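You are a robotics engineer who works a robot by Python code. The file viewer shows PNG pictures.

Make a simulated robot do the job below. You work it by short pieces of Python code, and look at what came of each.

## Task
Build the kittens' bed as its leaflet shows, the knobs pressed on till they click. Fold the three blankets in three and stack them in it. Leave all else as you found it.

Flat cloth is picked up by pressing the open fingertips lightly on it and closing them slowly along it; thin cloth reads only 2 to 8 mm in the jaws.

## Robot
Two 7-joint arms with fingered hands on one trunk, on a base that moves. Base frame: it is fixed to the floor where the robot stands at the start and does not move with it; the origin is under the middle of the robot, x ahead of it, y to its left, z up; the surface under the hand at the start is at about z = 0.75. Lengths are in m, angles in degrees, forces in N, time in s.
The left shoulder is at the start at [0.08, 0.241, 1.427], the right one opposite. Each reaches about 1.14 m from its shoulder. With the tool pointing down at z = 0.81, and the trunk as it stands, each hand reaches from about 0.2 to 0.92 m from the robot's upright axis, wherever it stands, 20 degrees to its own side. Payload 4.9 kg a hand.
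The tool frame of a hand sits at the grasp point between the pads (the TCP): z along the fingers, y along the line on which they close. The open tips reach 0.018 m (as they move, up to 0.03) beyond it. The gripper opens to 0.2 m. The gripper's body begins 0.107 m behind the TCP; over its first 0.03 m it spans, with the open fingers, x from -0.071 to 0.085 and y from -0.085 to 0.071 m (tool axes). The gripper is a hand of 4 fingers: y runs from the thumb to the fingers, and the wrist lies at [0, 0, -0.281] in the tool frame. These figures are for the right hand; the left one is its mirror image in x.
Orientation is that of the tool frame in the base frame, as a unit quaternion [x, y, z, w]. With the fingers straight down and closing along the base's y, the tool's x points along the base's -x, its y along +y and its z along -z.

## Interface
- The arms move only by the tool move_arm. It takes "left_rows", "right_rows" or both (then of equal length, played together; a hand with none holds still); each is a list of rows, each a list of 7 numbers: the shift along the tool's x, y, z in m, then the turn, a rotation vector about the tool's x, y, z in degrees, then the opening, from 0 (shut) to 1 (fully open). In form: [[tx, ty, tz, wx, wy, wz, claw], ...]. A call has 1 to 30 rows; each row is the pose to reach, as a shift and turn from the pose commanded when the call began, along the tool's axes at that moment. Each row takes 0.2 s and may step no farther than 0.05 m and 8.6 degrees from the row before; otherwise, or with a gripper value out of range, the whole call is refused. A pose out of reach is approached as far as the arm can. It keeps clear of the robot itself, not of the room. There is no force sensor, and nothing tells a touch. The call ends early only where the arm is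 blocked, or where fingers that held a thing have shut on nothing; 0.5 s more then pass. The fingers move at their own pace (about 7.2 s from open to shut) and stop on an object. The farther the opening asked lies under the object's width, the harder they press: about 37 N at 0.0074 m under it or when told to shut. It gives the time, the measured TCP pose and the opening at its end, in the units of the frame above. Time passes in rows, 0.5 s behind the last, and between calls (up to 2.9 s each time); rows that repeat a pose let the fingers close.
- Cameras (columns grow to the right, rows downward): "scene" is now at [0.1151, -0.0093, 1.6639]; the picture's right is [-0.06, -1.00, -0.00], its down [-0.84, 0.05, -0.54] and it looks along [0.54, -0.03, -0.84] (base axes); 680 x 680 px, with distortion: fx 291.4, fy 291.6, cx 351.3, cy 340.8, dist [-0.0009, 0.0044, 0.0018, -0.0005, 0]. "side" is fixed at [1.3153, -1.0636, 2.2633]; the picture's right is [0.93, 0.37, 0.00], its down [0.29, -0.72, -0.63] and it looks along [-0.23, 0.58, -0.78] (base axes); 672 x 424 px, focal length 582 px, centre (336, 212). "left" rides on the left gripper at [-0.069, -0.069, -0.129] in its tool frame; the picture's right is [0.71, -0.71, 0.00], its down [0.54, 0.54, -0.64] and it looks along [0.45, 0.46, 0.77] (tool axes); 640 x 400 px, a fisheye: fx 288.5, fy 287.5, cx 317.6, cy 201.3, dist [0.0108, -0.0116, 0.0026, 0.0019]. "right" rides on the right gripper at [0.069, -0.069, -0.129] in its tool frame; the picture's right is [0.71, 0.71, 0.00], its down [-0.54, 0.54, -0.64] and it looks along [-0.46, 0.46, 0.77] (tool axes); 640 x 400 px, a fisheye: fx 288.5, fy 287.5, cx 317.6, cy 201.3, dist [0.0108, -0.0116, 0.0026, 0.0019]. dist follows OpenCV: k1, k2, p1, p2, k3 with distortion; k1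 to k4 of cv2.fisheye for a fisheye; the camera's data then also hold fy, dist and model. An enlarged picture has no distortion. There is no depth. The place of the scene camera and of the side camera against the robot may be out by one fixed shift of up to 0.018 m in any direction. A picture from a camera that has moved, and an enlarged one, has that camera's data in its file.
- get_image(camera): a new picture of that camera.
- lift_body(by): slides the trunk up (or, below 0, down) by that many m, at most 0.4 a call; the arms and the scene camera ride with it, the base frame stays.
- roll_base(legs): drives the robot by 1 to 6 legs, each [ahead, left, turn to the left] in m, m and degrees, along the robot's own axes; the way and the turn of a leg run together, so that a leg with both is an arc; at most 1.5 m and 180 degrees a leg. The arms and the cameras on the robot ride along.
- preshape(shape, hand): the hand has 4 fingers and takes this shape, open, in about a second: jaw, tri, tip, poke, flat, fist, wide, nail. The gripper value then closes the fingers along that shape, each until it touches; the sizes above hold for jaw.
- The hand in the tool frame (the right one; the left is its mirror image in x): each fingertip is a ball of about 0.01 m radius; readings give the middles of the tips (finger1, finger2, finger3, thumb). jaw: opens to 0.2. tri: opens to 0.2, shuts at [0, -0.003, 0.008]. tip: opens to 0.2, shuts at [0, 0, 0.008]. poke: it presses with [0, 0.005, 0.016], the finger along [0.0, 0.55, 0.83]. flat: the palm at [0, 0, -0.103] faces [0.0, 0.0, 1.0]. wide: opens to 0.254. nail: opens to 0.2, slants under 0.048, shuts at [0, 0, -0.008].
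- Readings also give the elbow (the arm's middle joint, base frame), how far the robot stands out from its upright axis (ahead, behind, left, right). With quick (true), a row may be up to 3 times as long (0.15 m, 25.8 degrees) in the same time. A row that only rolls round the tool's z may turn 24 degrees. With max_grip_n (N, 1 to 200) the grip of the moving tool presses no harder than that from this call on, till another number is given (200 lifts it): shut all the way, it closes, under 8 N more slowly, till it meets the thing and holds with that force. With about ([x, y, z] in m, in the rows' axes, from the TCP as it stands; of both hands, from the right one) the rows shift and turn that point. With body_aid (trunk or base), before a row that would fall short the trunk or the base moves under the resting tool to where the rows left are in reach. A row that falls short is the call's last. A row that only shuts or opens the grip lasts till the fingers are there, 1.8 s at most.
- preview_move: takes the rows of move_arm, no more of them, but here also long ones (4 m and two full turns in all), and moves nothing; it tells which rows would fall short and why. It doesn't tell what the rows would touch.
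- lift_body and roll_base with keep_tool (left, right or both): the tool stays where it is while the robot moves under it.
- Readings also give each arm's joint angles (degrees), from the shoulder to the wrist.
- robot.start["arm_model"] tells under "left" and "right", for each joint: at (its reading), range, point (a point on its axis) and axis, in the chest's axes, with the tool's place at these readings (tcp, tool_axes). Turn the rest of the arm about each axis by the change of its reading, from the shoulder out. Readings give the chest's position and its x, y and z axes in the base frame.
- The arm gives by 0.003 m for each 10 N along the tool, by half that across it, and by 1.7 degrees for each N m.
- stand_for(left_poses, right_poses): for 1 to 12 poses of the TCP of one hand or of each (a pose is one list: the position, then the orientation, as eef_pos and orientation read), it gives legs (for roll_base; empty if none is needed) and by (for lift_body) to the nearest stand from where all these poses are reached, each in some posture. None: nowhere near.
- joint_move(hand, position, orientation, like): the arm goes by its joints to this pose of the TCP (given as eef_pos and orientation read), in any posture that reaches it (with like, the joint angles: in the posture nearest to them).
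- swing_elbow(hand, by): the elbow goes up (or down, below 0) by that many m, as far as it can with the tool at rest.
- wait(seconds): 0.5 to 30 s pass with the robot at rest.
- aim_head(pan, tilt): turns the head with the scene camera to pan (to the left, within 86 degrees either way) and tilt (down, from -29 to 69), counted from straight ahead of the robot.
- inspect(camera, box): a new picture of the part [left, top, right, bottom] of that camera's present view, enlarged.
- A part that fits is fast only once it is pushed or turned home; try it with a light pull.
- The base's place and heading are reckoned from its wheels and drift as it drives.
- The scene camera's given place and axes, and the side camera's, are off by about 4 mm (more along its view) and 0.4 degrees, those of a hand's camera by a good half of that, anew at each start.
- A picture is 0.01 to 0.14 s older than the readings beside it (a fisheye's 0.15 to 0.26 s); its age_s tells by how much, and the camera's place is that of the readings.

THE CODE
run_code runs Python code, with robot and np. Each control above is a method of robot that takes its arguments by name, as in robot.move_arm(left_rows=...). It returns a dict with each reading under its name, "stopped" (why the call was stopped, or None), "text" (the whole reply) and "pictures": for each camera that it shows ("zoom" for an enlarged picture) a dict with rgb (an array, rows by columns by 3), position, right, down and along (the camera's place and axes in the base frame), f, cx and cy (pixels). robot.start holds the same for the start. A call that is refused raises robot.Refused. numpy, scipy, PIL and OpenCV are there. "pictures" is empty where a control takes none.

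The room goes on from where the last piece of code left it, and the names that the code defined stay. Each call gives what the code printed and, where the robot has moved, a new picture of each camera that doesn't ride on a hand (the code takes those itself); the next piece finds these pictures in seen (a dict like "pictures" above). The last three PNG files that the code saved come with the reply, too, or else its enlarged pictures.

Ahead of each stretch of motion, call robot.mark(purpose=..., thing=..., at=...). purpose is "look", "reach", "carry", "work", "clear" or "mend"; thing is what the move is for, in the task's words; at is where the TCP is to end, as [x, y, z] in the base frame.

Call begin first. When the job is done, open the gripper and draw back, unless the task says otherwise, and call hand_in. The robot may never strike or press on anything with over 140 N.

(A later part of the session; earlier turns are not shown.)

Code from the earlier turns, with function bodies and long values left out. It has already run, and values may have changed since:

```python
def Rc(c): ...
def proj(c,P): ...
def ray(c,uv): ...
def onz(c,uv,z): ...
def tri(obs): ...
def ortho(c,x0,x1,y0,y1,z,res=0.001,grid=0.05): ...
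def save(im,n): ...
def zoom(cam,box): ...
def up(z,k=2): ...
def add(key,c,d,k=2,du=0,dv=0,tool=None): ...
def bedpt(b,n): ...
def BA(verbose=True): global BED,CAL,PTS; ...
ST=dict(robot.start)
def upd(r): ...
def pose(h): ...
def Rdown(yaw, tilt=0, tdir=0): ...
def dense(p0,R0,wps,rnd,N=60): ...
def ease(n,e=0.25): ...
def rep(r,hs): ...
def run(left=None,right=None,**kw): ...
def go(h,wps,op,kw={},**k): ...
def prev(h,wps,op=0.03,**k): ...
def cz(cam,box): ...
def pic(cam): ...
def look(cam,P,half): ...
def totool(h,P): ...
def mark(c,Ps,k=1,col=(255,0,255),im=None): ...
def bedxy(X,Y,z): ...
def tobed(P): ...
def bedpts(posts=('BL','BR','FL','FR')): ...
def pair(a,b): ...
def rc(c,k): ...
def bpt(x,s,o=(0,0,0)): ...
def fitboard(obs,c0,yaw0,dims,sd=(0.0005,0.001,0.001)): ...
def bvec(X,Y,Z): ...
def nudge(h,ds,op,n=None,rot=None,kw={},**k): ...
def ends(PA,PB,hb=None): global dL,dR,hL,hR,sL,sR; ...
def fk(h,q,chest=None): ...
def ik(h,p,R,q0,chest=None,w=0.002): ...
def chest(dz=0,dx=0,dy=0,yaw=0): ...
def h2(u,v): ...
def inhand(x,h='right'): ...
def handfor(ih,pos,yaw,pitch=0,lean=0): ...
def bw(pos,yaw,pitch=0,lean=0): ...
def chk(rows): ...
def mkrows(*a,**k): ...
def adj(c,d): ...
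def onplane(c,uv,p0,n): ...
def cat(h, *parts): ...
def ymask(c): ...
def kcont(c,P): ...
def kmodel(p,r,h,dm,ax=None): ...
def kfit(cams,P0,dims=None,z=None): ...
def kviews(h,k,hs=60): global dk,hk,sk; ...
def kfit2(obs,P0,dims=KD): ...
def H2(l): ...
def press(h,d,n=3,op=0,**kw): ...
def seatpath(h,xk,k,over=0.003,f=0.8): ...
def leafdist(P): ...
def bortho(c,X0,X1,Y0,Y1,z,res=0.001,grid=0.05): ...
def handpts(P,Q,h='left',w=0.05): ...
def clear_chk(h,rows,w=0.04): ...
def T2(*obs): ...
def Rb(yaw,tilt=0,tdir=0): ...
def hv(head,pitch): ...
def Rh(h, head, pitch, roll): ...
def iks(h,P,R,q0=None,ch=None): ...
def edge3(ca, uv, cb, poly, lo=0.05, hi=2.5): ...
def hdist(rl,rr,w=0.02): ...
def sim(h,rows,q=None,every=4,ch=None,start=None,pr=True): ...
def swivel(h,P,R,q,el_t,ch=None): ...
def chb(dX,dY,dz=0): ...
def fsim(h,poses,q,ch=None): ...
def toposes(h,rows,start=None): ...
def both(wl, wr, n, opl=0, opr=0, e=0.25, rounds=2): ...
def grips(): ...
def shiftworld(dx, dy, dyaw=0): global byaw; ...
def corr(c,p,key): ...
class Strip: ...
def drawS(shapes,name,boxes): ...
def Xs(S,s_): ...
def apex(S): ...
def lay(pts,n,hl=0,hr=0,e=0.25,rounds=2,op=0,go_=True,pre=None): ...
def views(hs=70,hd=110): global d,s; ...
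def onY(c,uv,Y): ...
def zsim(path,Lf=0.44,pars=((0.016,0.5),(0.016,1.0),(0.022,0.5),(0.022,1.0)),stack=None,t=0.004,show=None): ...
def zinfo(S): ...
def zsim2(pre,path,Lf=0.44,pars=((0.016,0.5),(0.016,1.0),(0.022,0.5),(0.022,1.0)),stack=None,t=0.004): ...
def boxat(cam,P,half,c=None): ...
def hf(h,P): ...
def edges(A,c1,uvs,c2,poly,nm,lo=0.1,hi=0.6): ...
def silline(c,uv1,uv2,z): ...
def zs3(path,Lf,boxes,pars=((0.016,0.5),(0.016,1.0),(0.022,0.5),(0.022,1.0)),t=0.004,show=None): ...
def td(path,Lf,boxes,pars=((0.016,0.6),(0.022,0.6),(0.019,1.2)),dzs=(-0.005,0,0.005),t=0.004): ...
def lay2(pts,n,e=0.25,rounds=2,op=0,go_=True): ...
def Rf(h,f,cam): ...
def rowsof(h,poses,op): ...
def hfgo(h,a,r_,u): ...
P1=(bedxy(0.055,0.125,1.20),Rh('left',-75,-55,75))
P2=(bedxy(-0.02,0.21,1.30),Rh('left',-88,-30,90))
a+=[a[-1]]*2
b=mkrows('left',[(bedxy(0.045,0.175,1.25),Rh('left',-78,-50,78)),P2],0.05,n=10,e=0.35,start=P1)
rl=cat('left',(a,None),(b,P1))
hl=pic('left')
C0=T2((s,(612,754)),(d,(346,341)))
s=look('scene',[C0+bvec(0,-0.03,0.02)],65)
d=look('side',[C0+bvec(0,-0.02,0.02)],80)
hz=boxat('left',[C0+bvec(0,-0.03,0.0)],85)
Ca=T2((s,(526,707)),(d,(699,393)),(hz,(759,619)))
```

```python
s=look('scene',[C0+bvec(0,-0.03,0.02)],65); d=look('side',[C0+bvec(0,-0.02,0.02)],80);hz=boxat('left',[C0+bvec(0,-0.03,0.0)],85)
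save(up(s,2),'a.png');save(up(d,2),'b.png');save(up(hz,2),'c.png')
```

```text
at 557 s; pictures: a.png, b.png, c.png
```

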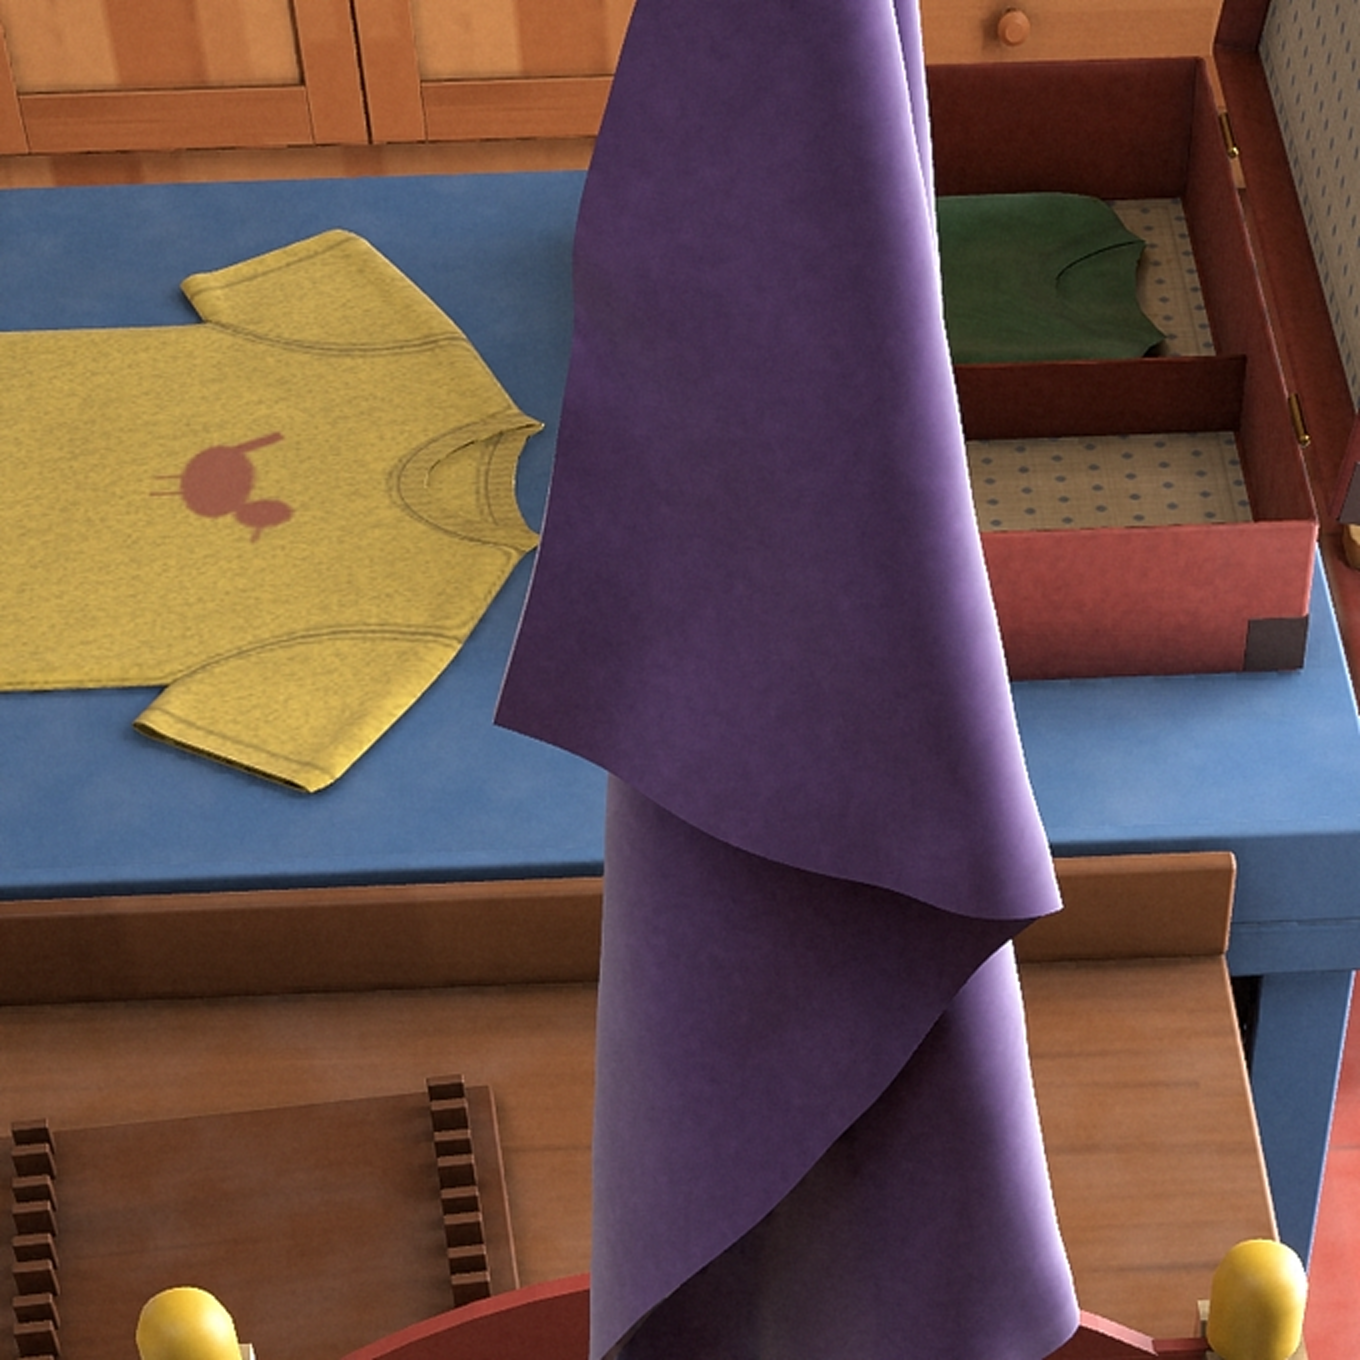

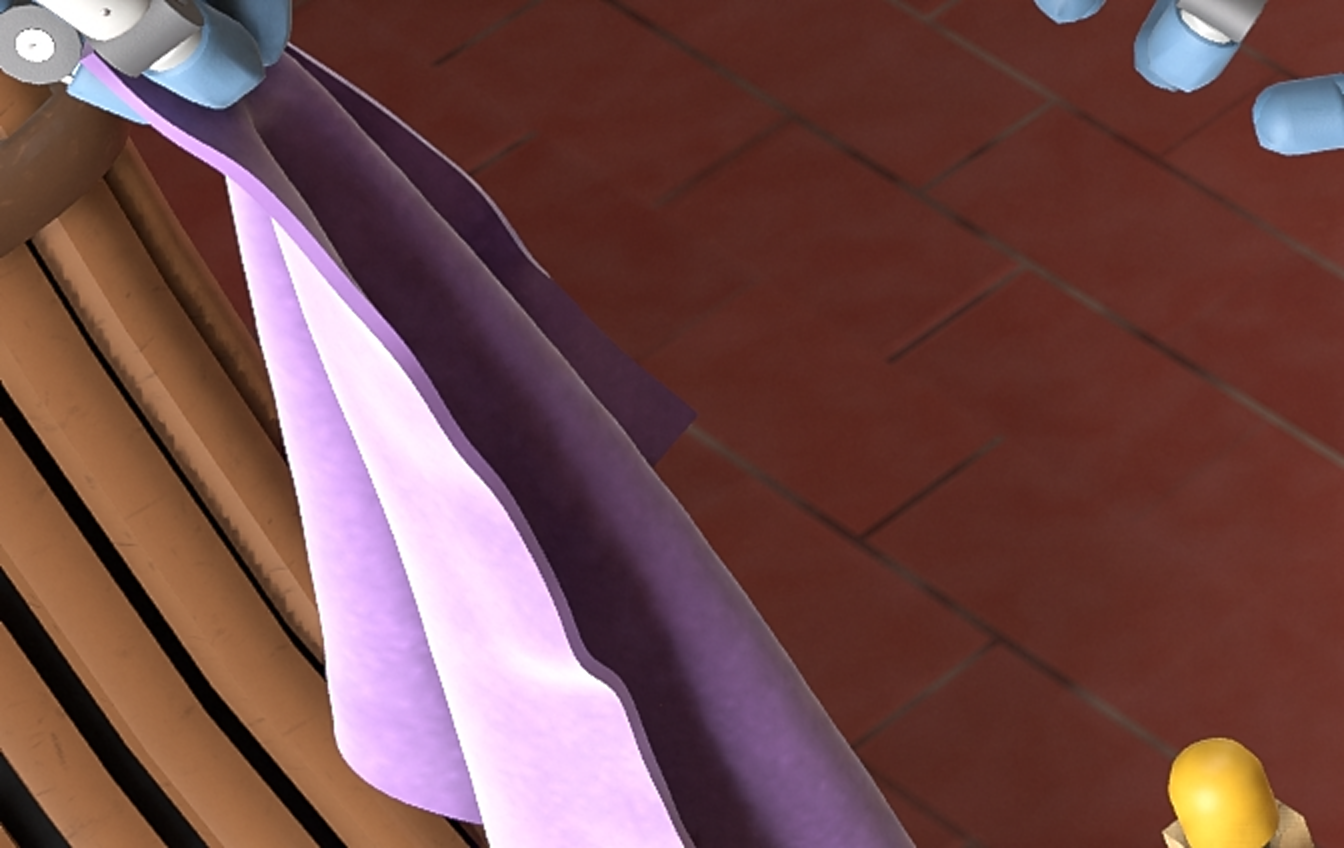

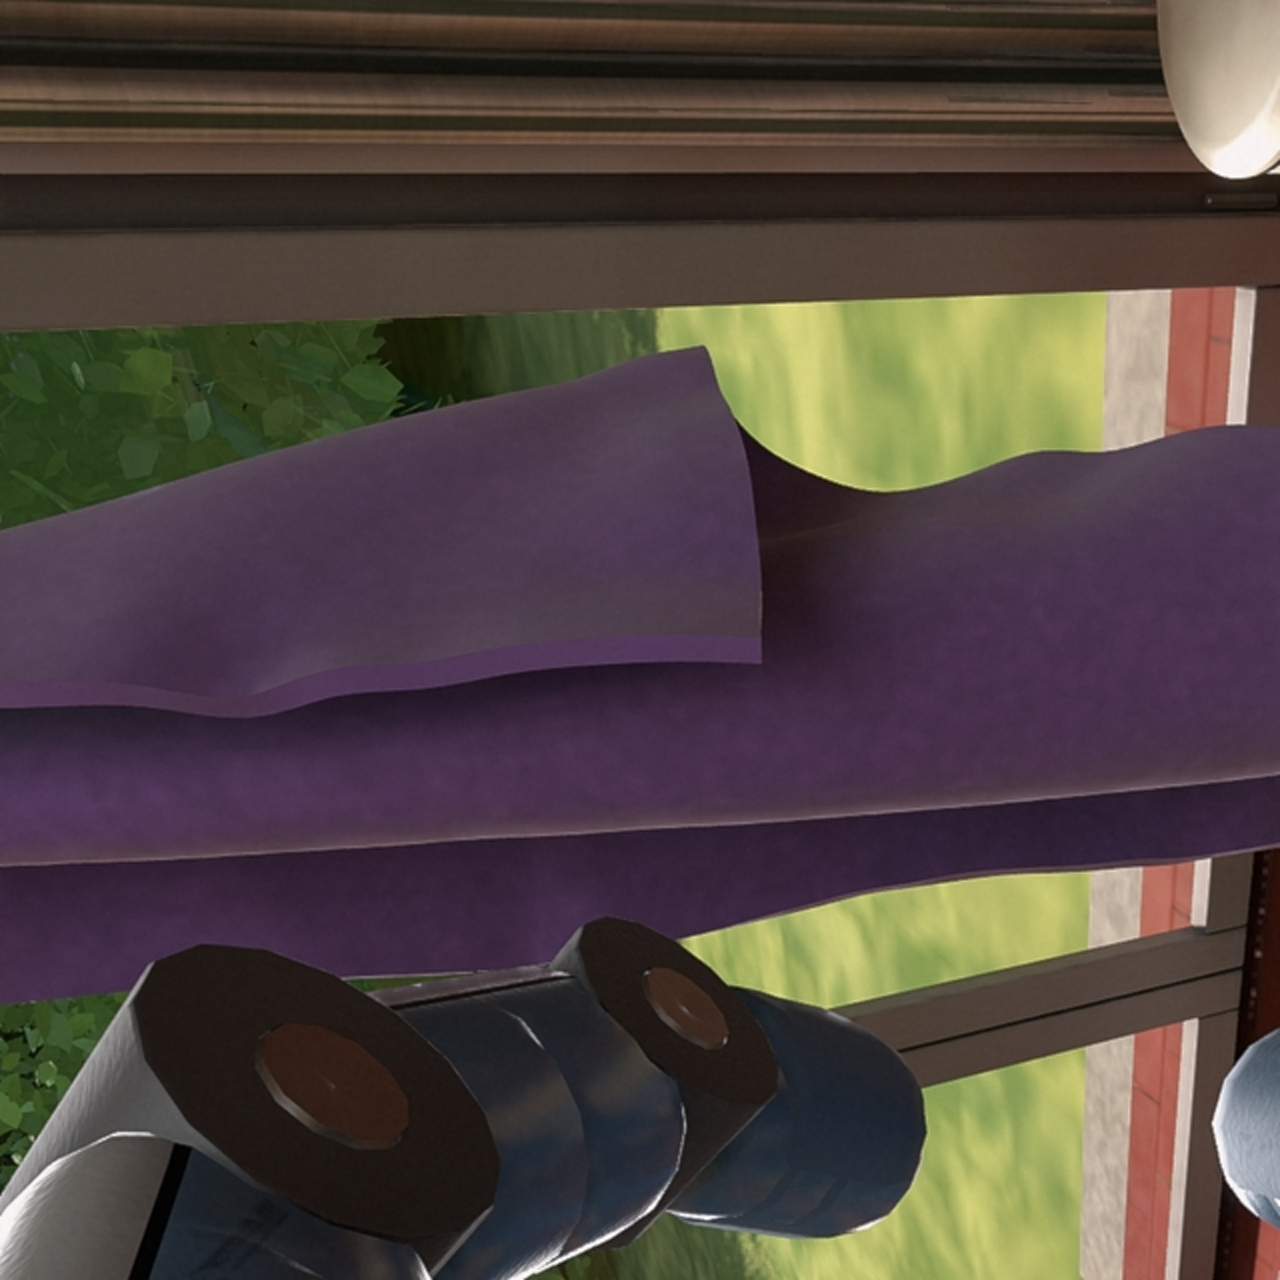

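```python
s1=look('scene',[C0+bvec(0,-0.03,0.02)],65);h1=boxat('left',[C0+bvec(0,-0.03,0.0)],85)
s=look('scene',[C0+bvec(0,-0.03,0.02)],65); d=look('side',[C0+bvec(0,-0.02,0.02)],80);hz=boxat('left',[C0+bvec(0,-0.03,0.0)],85)
print(np.abs(s1['rgb'].astype(int)-s['rgb']).mean(),np.abs(h1['rgb'].astype(int)-hz['rgb']).mean())
save(up(s,2),'a.png');save(up(d,2),'b.png');save(up(hz,2),'c.png')
```

```text
4.397161188004613 1.8130891927083332
at 561 s; pictures: a.png, b.png, c.png
```

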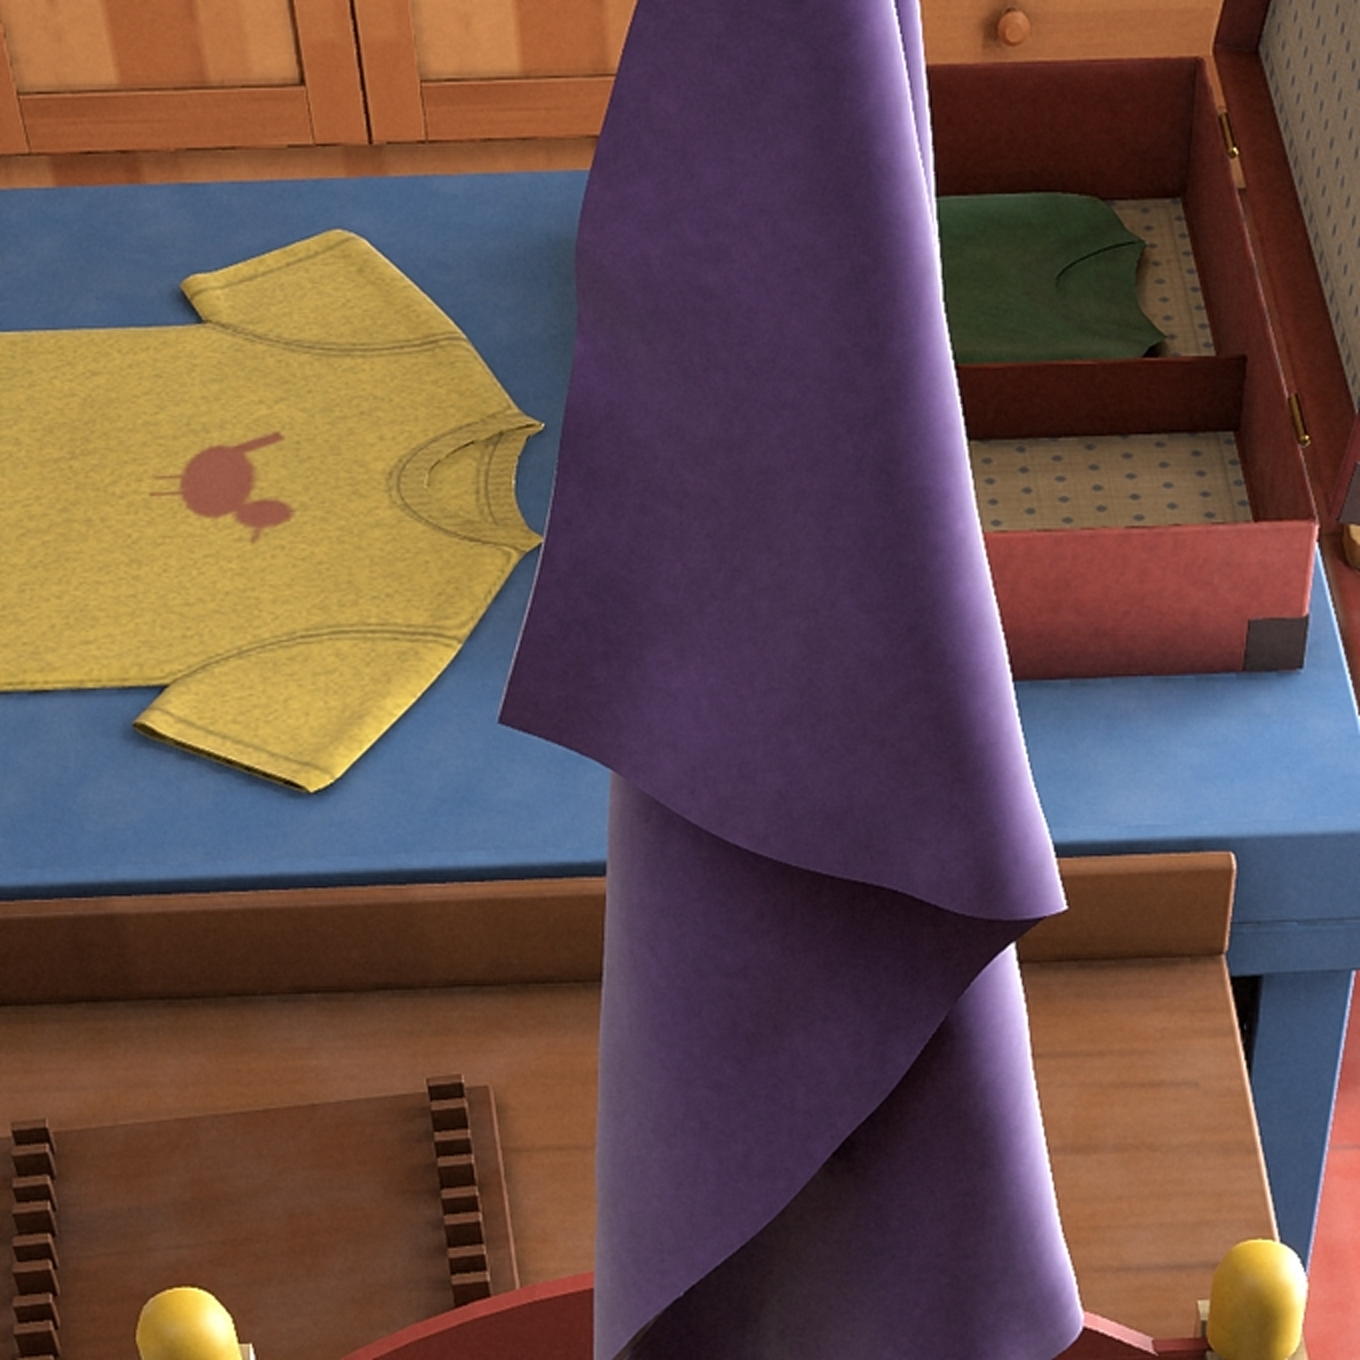

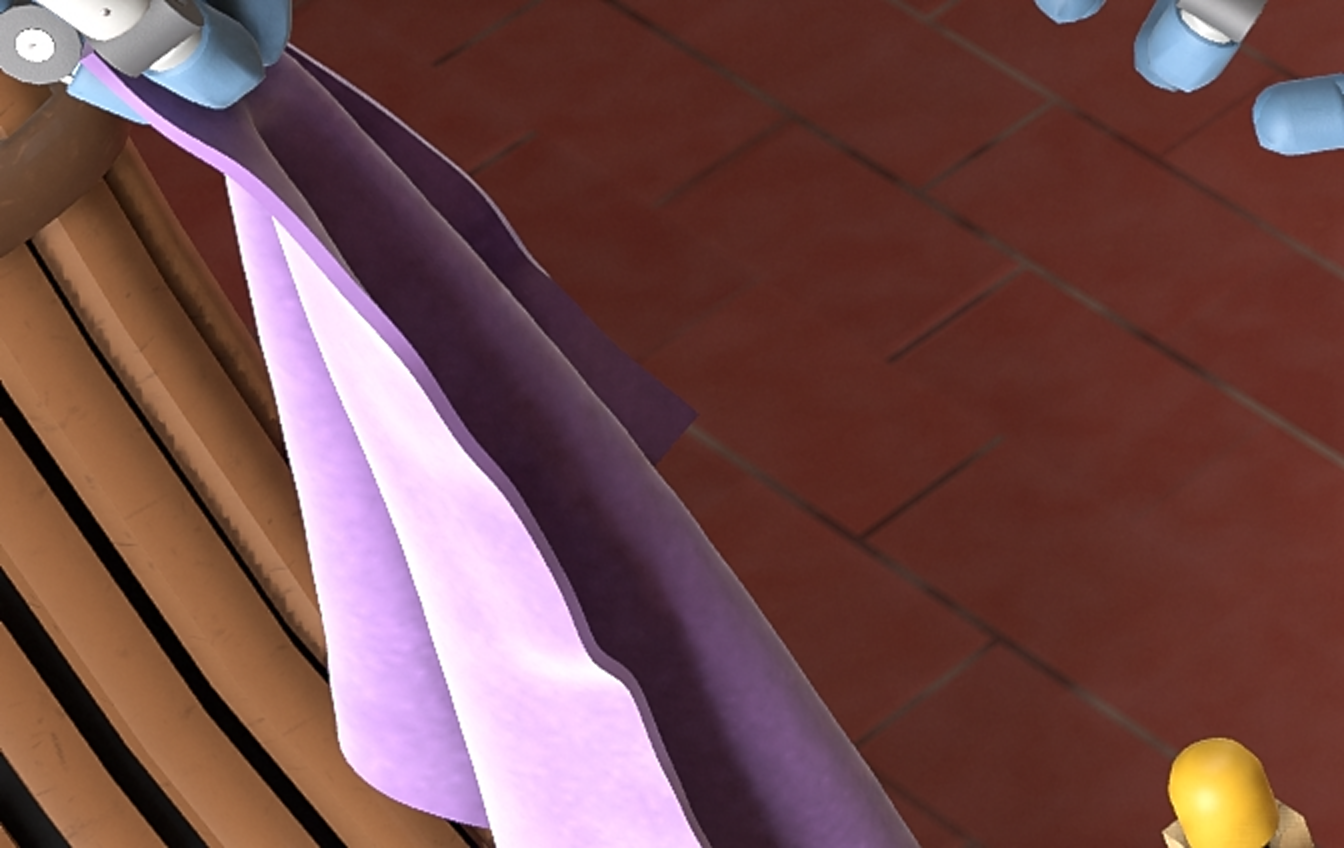

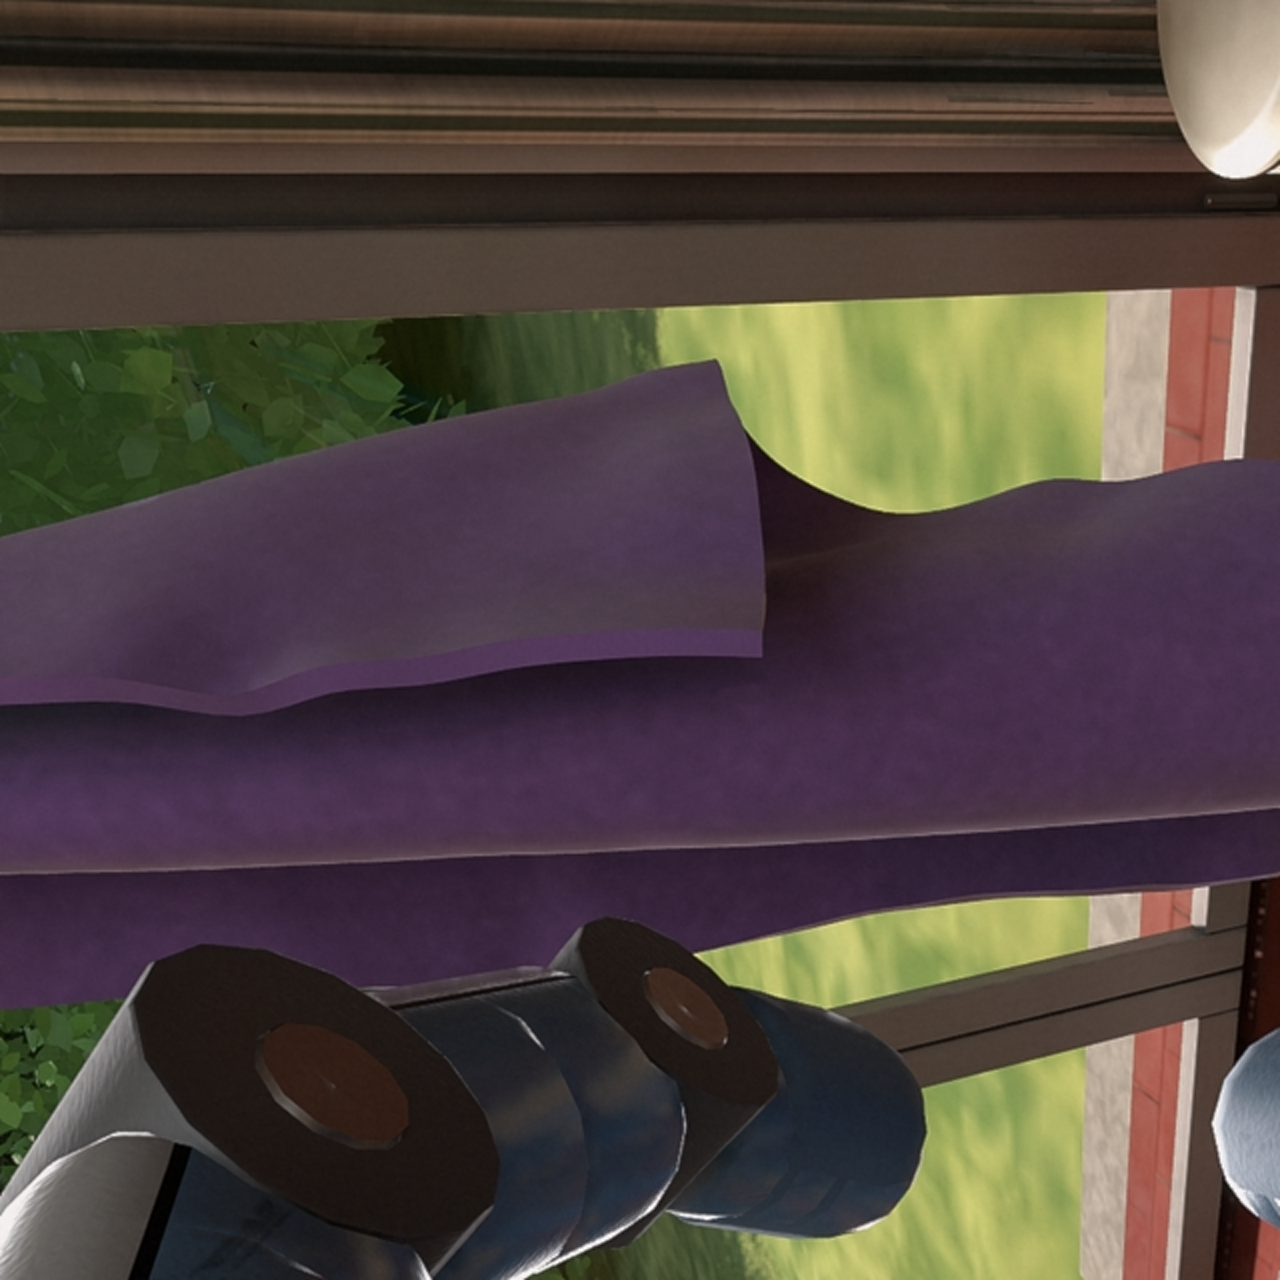

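```python
Ca=T2((s,(500,722)),(d,(697,414)),(hz,(763,643)));Cb=T2((s,(500,722)),(hz,(763,643)));Cc=T2((d,(697,414)),(hz,(763,643)))
print('rim');Rm_=edges(Ca,s,[(520,640),(542,550),(560,440),(577,330),(581,210)],hz,[(763,643),(650,643),(520,652),(420,672),(320,680),(240,702),(100,690),(0,692)],'rim',0.4,1.0)
print('long');Lg=edges(Ca,hz,[(765,590),(759,510),(747,435),(716,361)],s,[(500,722),(560,743),(612,771),(690,817),(760,853),(830,873),(900,889),(980,915),(1030,919),(1067,908)],'long',0.15,0.6)
for z in(1.28,1.24):
    print(z,'scene',silline(s,(611,780),(602,1100),z),'side',silline(d,(510,295),(770,615),z),'hand',silline(hz,(200,867),(1000,828),z))
# far edge of the lower tube (long edge going down)
print('lower');edges(Ca,hz,[(800,478),(850,505),(900,514),(970,498),(1050,479),(1130,480)],s,[(1040,920),(985,970),(940,1025),(885,1100),(830,1160),(760,1232),(690,1288),(620,1355)],'lower',0.15,0.6);
```

```text
[[-0.0482  0.039   1.2606]] [array([  1., -15.]), array([3., 1.]), array([  8., -16.])]
[[-0.0474  0.0391  1.26  ]] [array([  1., -15.]), array([ 12., -11.])]
[[-0.0463  0.0379  1.2626]] [array([2., 1.]), array([-4., -4.])]
rim
[-0.046  0.033  1.275] 0.6
   rim head -69.0 pitch 68.0 0.016
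[-0.046  0.027  1.295] 1.3
   rim head -80.0 pitch 70.0 0.037
[-0.044  0.021  1.318] 0.9
   rim head -76.0 pitch 72.0 0.06
[-0.042  0.015  1.339] 0.2
   rim head -75.0 pitch 73.0 0.082
[-0.044  0.013  1.363] 0.8
   rim head -81.0 pitch 75.0 0.106
long
[-0.054  0.039  1.261] 1.2
   long head 177.0 pitch 7.0 0.006
[-0.061  0.013  1.251] 0.4
   long head -116.0 pitch -18.0 0.03
[-0.07  -0.002  1.246] 0.4
   long head -118.0 pitch -17.0 0.049
[-0.08  -0.013  1.247] 0.4
   long head -122.0 pitch -13.0 0.062
1.28 scene (array([0.02657756, 0.99964675]), np.float64(0.01097641707957453)) side (array([-0.21200873, -0.97726777]), np.float64(-0.004456175669234591)) hand (array([0.9463258 , 0.32321428]), np.float64(-0.0010084544819929375))
1.24 scene (array([0.02657756, 0.99964675]), np.float64(0.015018763909398603)) side (array([-0.21200873, -0.97726777]), np.float64(-0.011360986700575393)) hand (array([0.9463258 , 0.32321428]), np.float64(0.003608376087961107))
lower
[-0.048 -0.083  1.204] 15.4
   lower head -90.0 pitch -25.0 0.135
[-0.042 -0.081  1.192] 0.7
   lower head -87.0 pitch -30.0 0.139
[-0.04  -0.073  1.183] 0.7
   lower head -86.0 pitch -35.0 0.137
[-0.045 -0.062  1.17 ] 0.7
   lower head -88.0 pitch -42.0 0.136
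[-0.05  -0.049  1.155] 0.8
   lower head -91.0 pitch -50.0 0.138
[-0.05  -0.038  1.139] 0.8
   lower head -91.0 pitch -58.0 0.144
at 561 s; pictures: none, as the robot has not moved
```

```python
C_=bedxy(-0.047,0.039,1.261)
G=C_+0.02*hv(-105,-20)+0.022*hv(-80,70)
Rg=Rh('left',-95,-20,87);f=Rg.apply([0,0,1]);Tg=G-0.008*f;Tp=Tg-0.045*f
print(tobed(G),tobed(Tp));iks('left',Tg,Rg)
rl=mkrows('left',[(Tp,Rg)],0.04,n=8,e=0.35);chk(rl)
robot.mark(purpose='reach',thing='purple blanket',at=list(map(float,Tg)))
r=run(left=rl)
s=look('scene',[Tg],50); d=look('side',[Tg],60); hz=boxat('left',[Tg],80)
save(up(s,2),'a.png');save(up(d,2),'b.png');save(up(hz,2),'c.png')
```

```text
[[-0.0505576   0.0134364   1.27483283]] [[-0.04621692  0.06305059  1.2929599 ]]
[ 39.  57. -58.  89. 111. -77.  -8.] 0.0 el [-0.37  0.46  1.22] wr [-0.03  0.29  1.37]
step 0.029 2.3
t 562.6 stopped None
left [ 0.3951 -0.3273  1.2933] yaw -127.54 z [-0.325 -0.881 -0.344] w 0.0409 J [41.5, 57.9, -56.3, 88.9, 113.7, -80.4, -8.4] el [0.181, 0.156, 1.227]
at 564 s; pictures: scene, side, a.png, b.png, c.png
```

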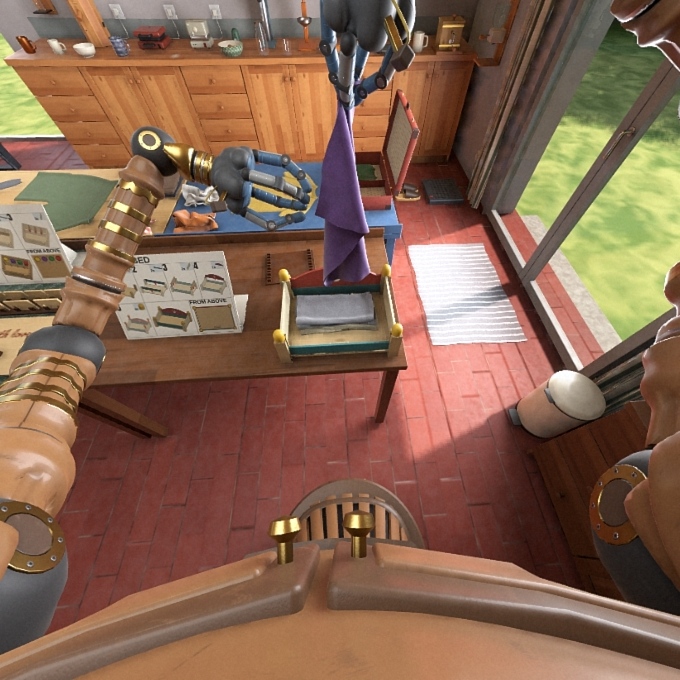

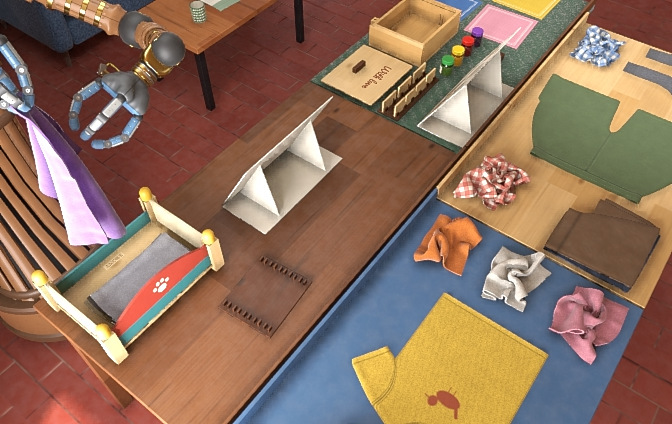

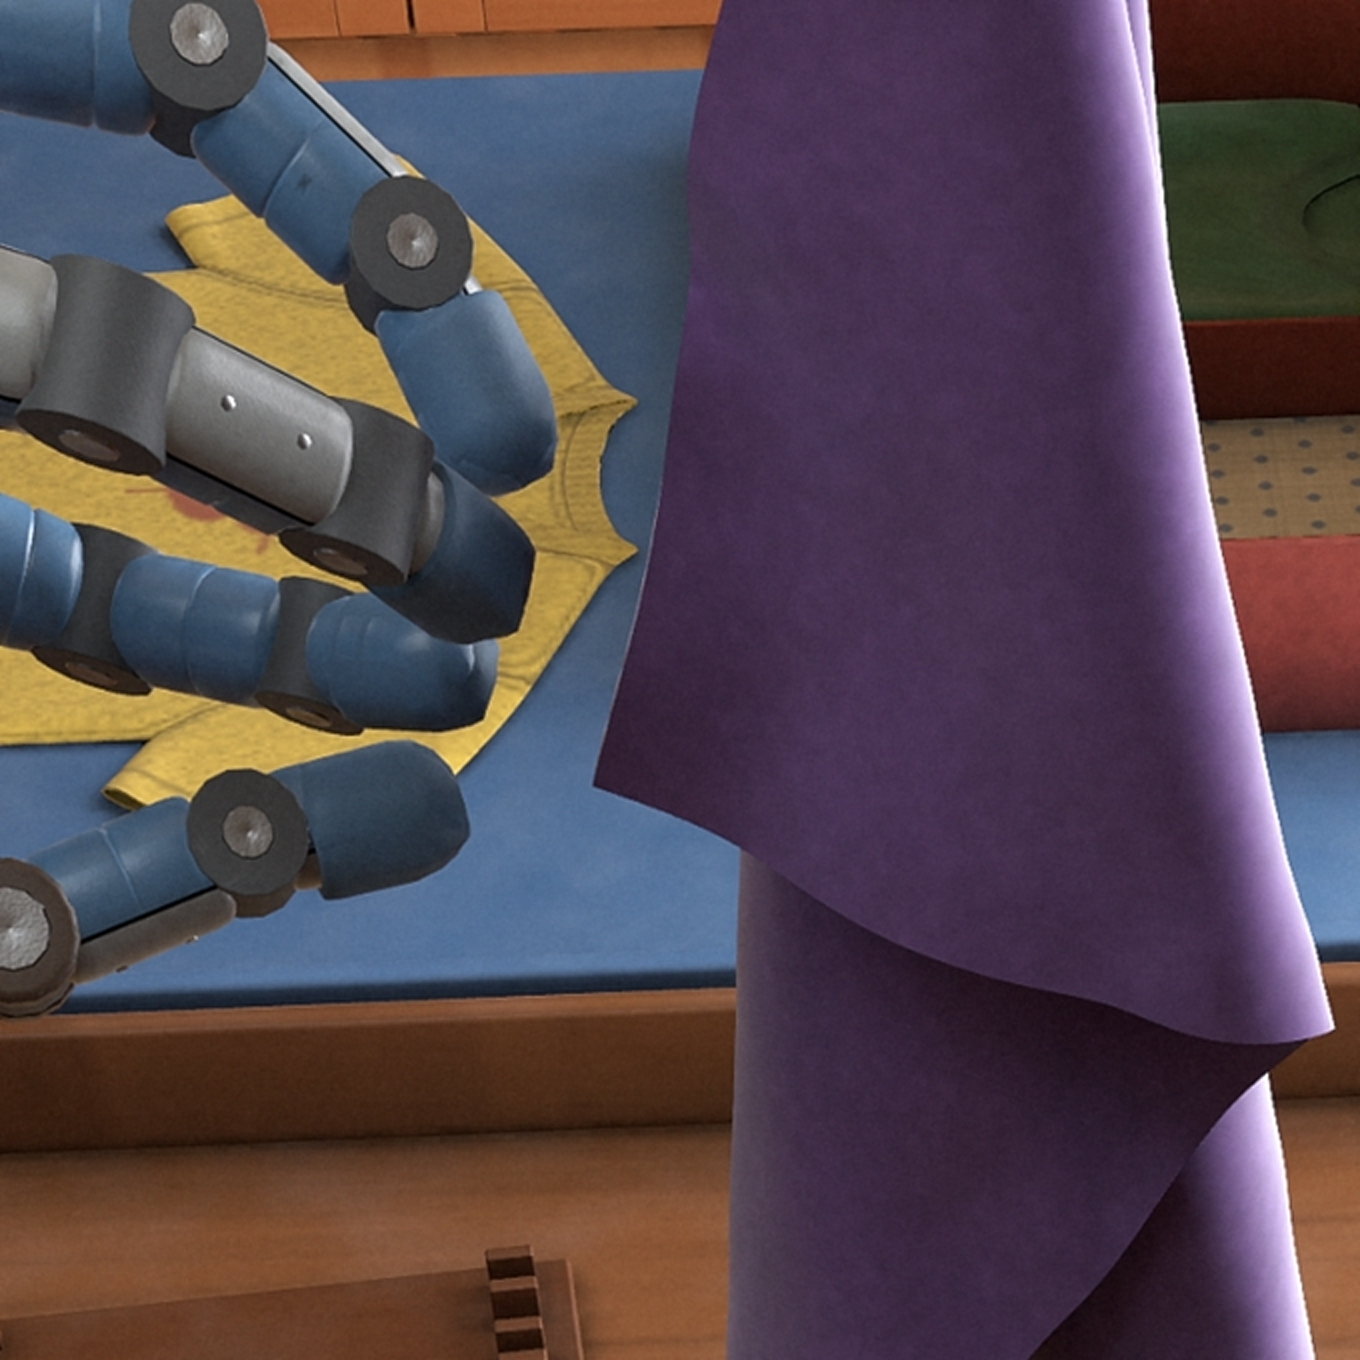

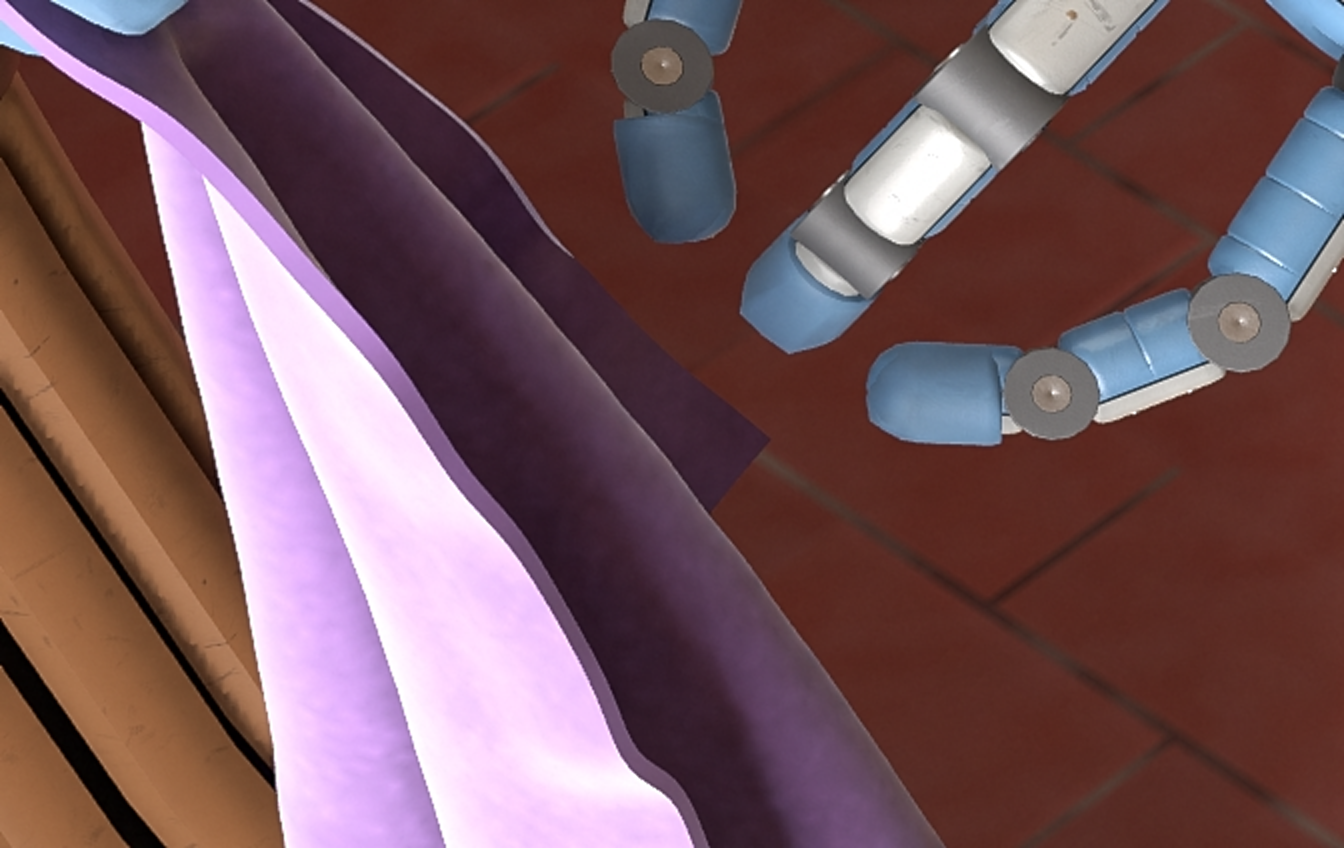

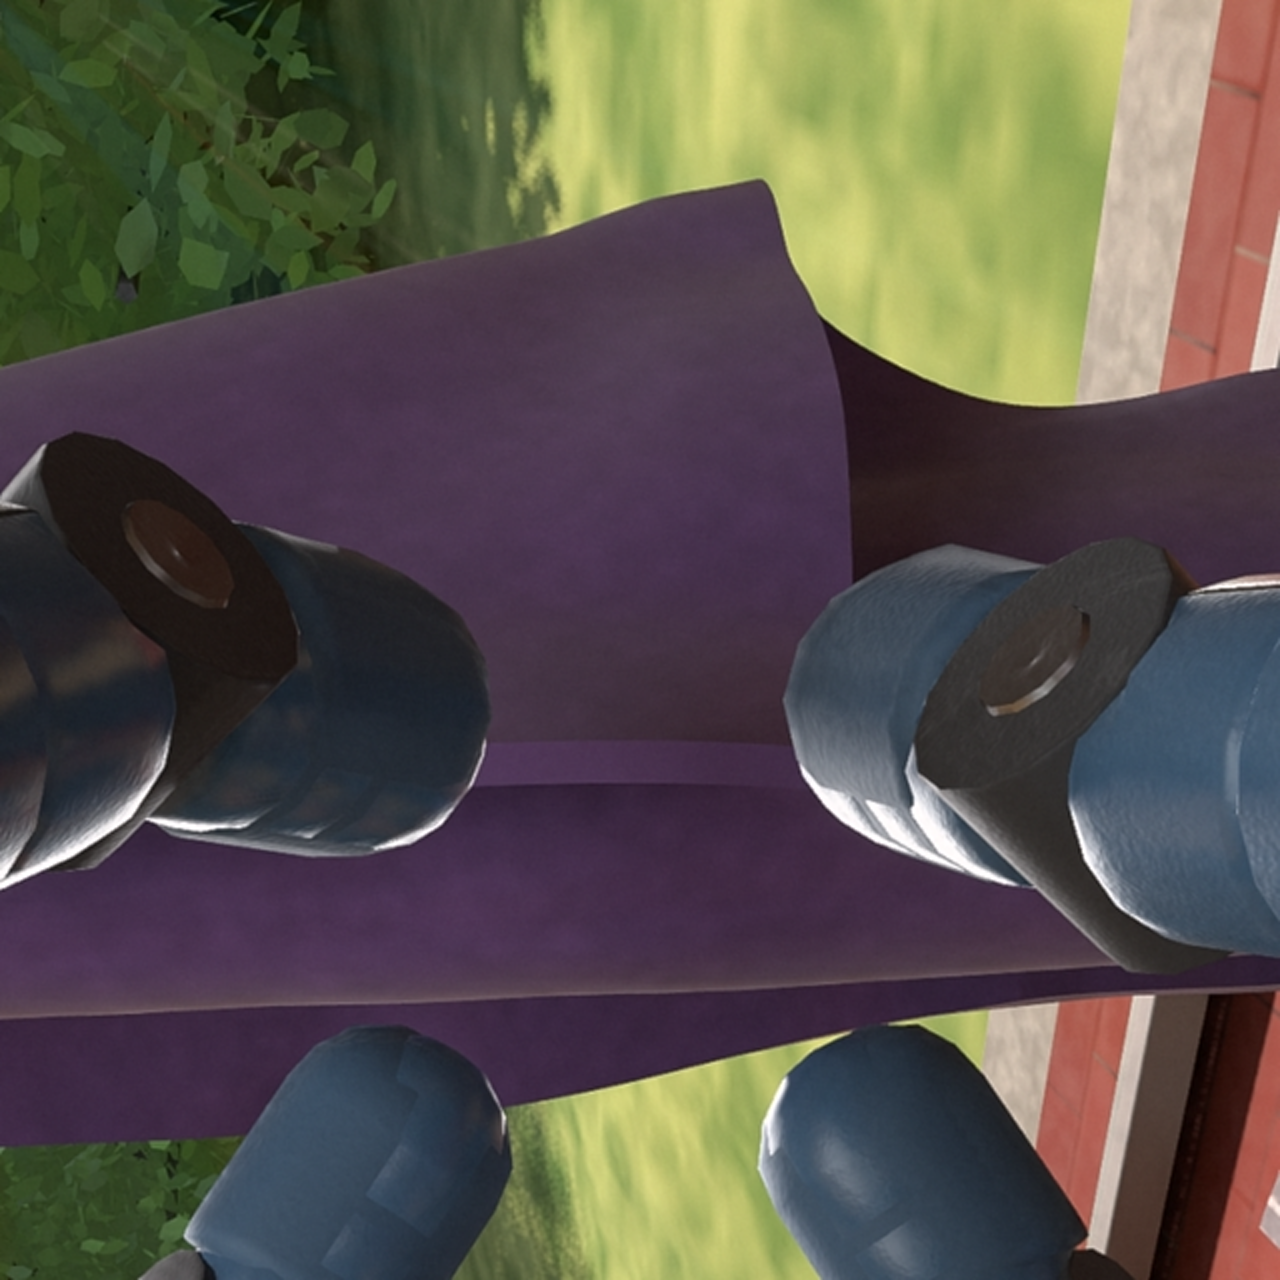

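```python
p,R=pose('left');tips=p+R.apply(np.array(ST['left_fingertips']))
print((proj(s,tips)*2).round(),(proj(d,tips)*2).round(),(proj(hz,tips)*2).round(),hf('left',tips))
Ca=T2((s,(594,785)),(d,(770,438)));print(hf('left',Ca),(proj(hz,Ca)*2).round())
srim=[(594,785),(620,680),(645,570),(665,450),(688,300)];drim=[(770,438),(700,380),(640,325),(575,257)]
for uv in[(780,766),(650,761),(490,766)]:
    print(hf('left',edge3(hz,uv,s,srim,0.1,0.35)),hf('left',edge3(hz,uv,d,drim,0.1,0.35)))
for uv in[(852,560),(846,430),(822,320)]:
    print(hf('left',edge3(hz,uv,s,[(594,785),(670,815),(740,847),(830,905),(920,953),(1010,983),(1100,1002),(1200,1038),(1334,1030)],0.1,0.35)))
print('scene',silline(s,(741,860),(731,1300),1.27),'side',silline(d,(480,235),(760,575),1.27),'hand',silline(hz,(200,1011),(900,978),1.27))
```

```text
[[482. 543.]
 [500. 418.]
 [445. 642.]
 [421. 783.]] [[676. 202.]
 [798. 299.]
 [913. 395.]
 [794. 299.]] [[ 336.  684.]
 [ 399. 1108.]
 [ 872. 1116.]
 [ 912.  679.]] [[ 0.0083  0.0196  0.023 ]
 [ 0.0076 -0.021   0.0191]
 [ 0.0077 -0.02   -0.0221]
 [ 0.0081  0.0223 -0.0197]]
[[-0.0511  0.0378  1.2594]] [array([-7., -2.]), array([-4.,  3.])]
[[ 0.0351  0.003  -0.0232]] [[890. 726.]]
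[-0.046  0.033  1.268] 1.0
[-0.047  0.035  1.269] 0.7
[[ 0.036  -0.0021 -0.0138]] [[ 0.0339 -0.0008 -0.0136]]
[-0.047  0.029  1.279] 0.8
[-0.048  0.031  1.28 ] 0.3
[[ 0.0358 -0.0021 -0.0018]] [[ 0.0336 -0.0008 -0.0017]]
[-0.046  0.025  1.293] 1.1
[-0.047  0.027  1.294] 0.5
[[ 0.0348 -0.0027  0.0128]] [[ 0.033  -0.0017  0.0127]]
[-0.059  0.018  1.254] 0.2
[[ 0.0563  0.0089 -0.0208]]
[-0.066  0.002  1.249] 0.7
[[ 0.0732  0.0148 -0.0208]]
[-0.074 -0.007  1.248] 0.7
[[ 0.0828  0.0223 -0.0183]]
scene (array([0.02521163, 0.99968214]), np.float64(0.009130480876735556)) side (array([-0.20734976, -0.97826687]), np.float64(-0.005655599831210528)) hand (array([0.84889435, 0.52856256]), np.float64(-0.0018852127737548907))
at 564 s; pictures: none, as the robot has not moved
```

```python
Tg=hfgo('left',0.046,0.0045,0.0)
rl=mkrows('left',[(hfgo('left',0.026,0.0,0.0),Rg),(Tg,Rg)],0.04,n=6,e=0.3)
r=run(left=rl)
s=look('scene',[Tg],50); d=look('side',[Tg],60); hz=boxat('left',[Tg],80)
save(up(s,2),'a.png');save(up(d,2),'b.png');save(up(hz,2),'c.png')
```

```text
t 565.7 stopped None
left [ 0.3754 -0.366   1.277 ] yaw -127.54 z [-0.325 -0.881 -0.344] w 0.0409 J [39.9, 56.4, -58.4, 91.3, 111.4, -76.5, -7.0] el [0.179, 0.142, 1.215]
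at 567 s; pictures: scene, side, a.png, b.png, c.png
```

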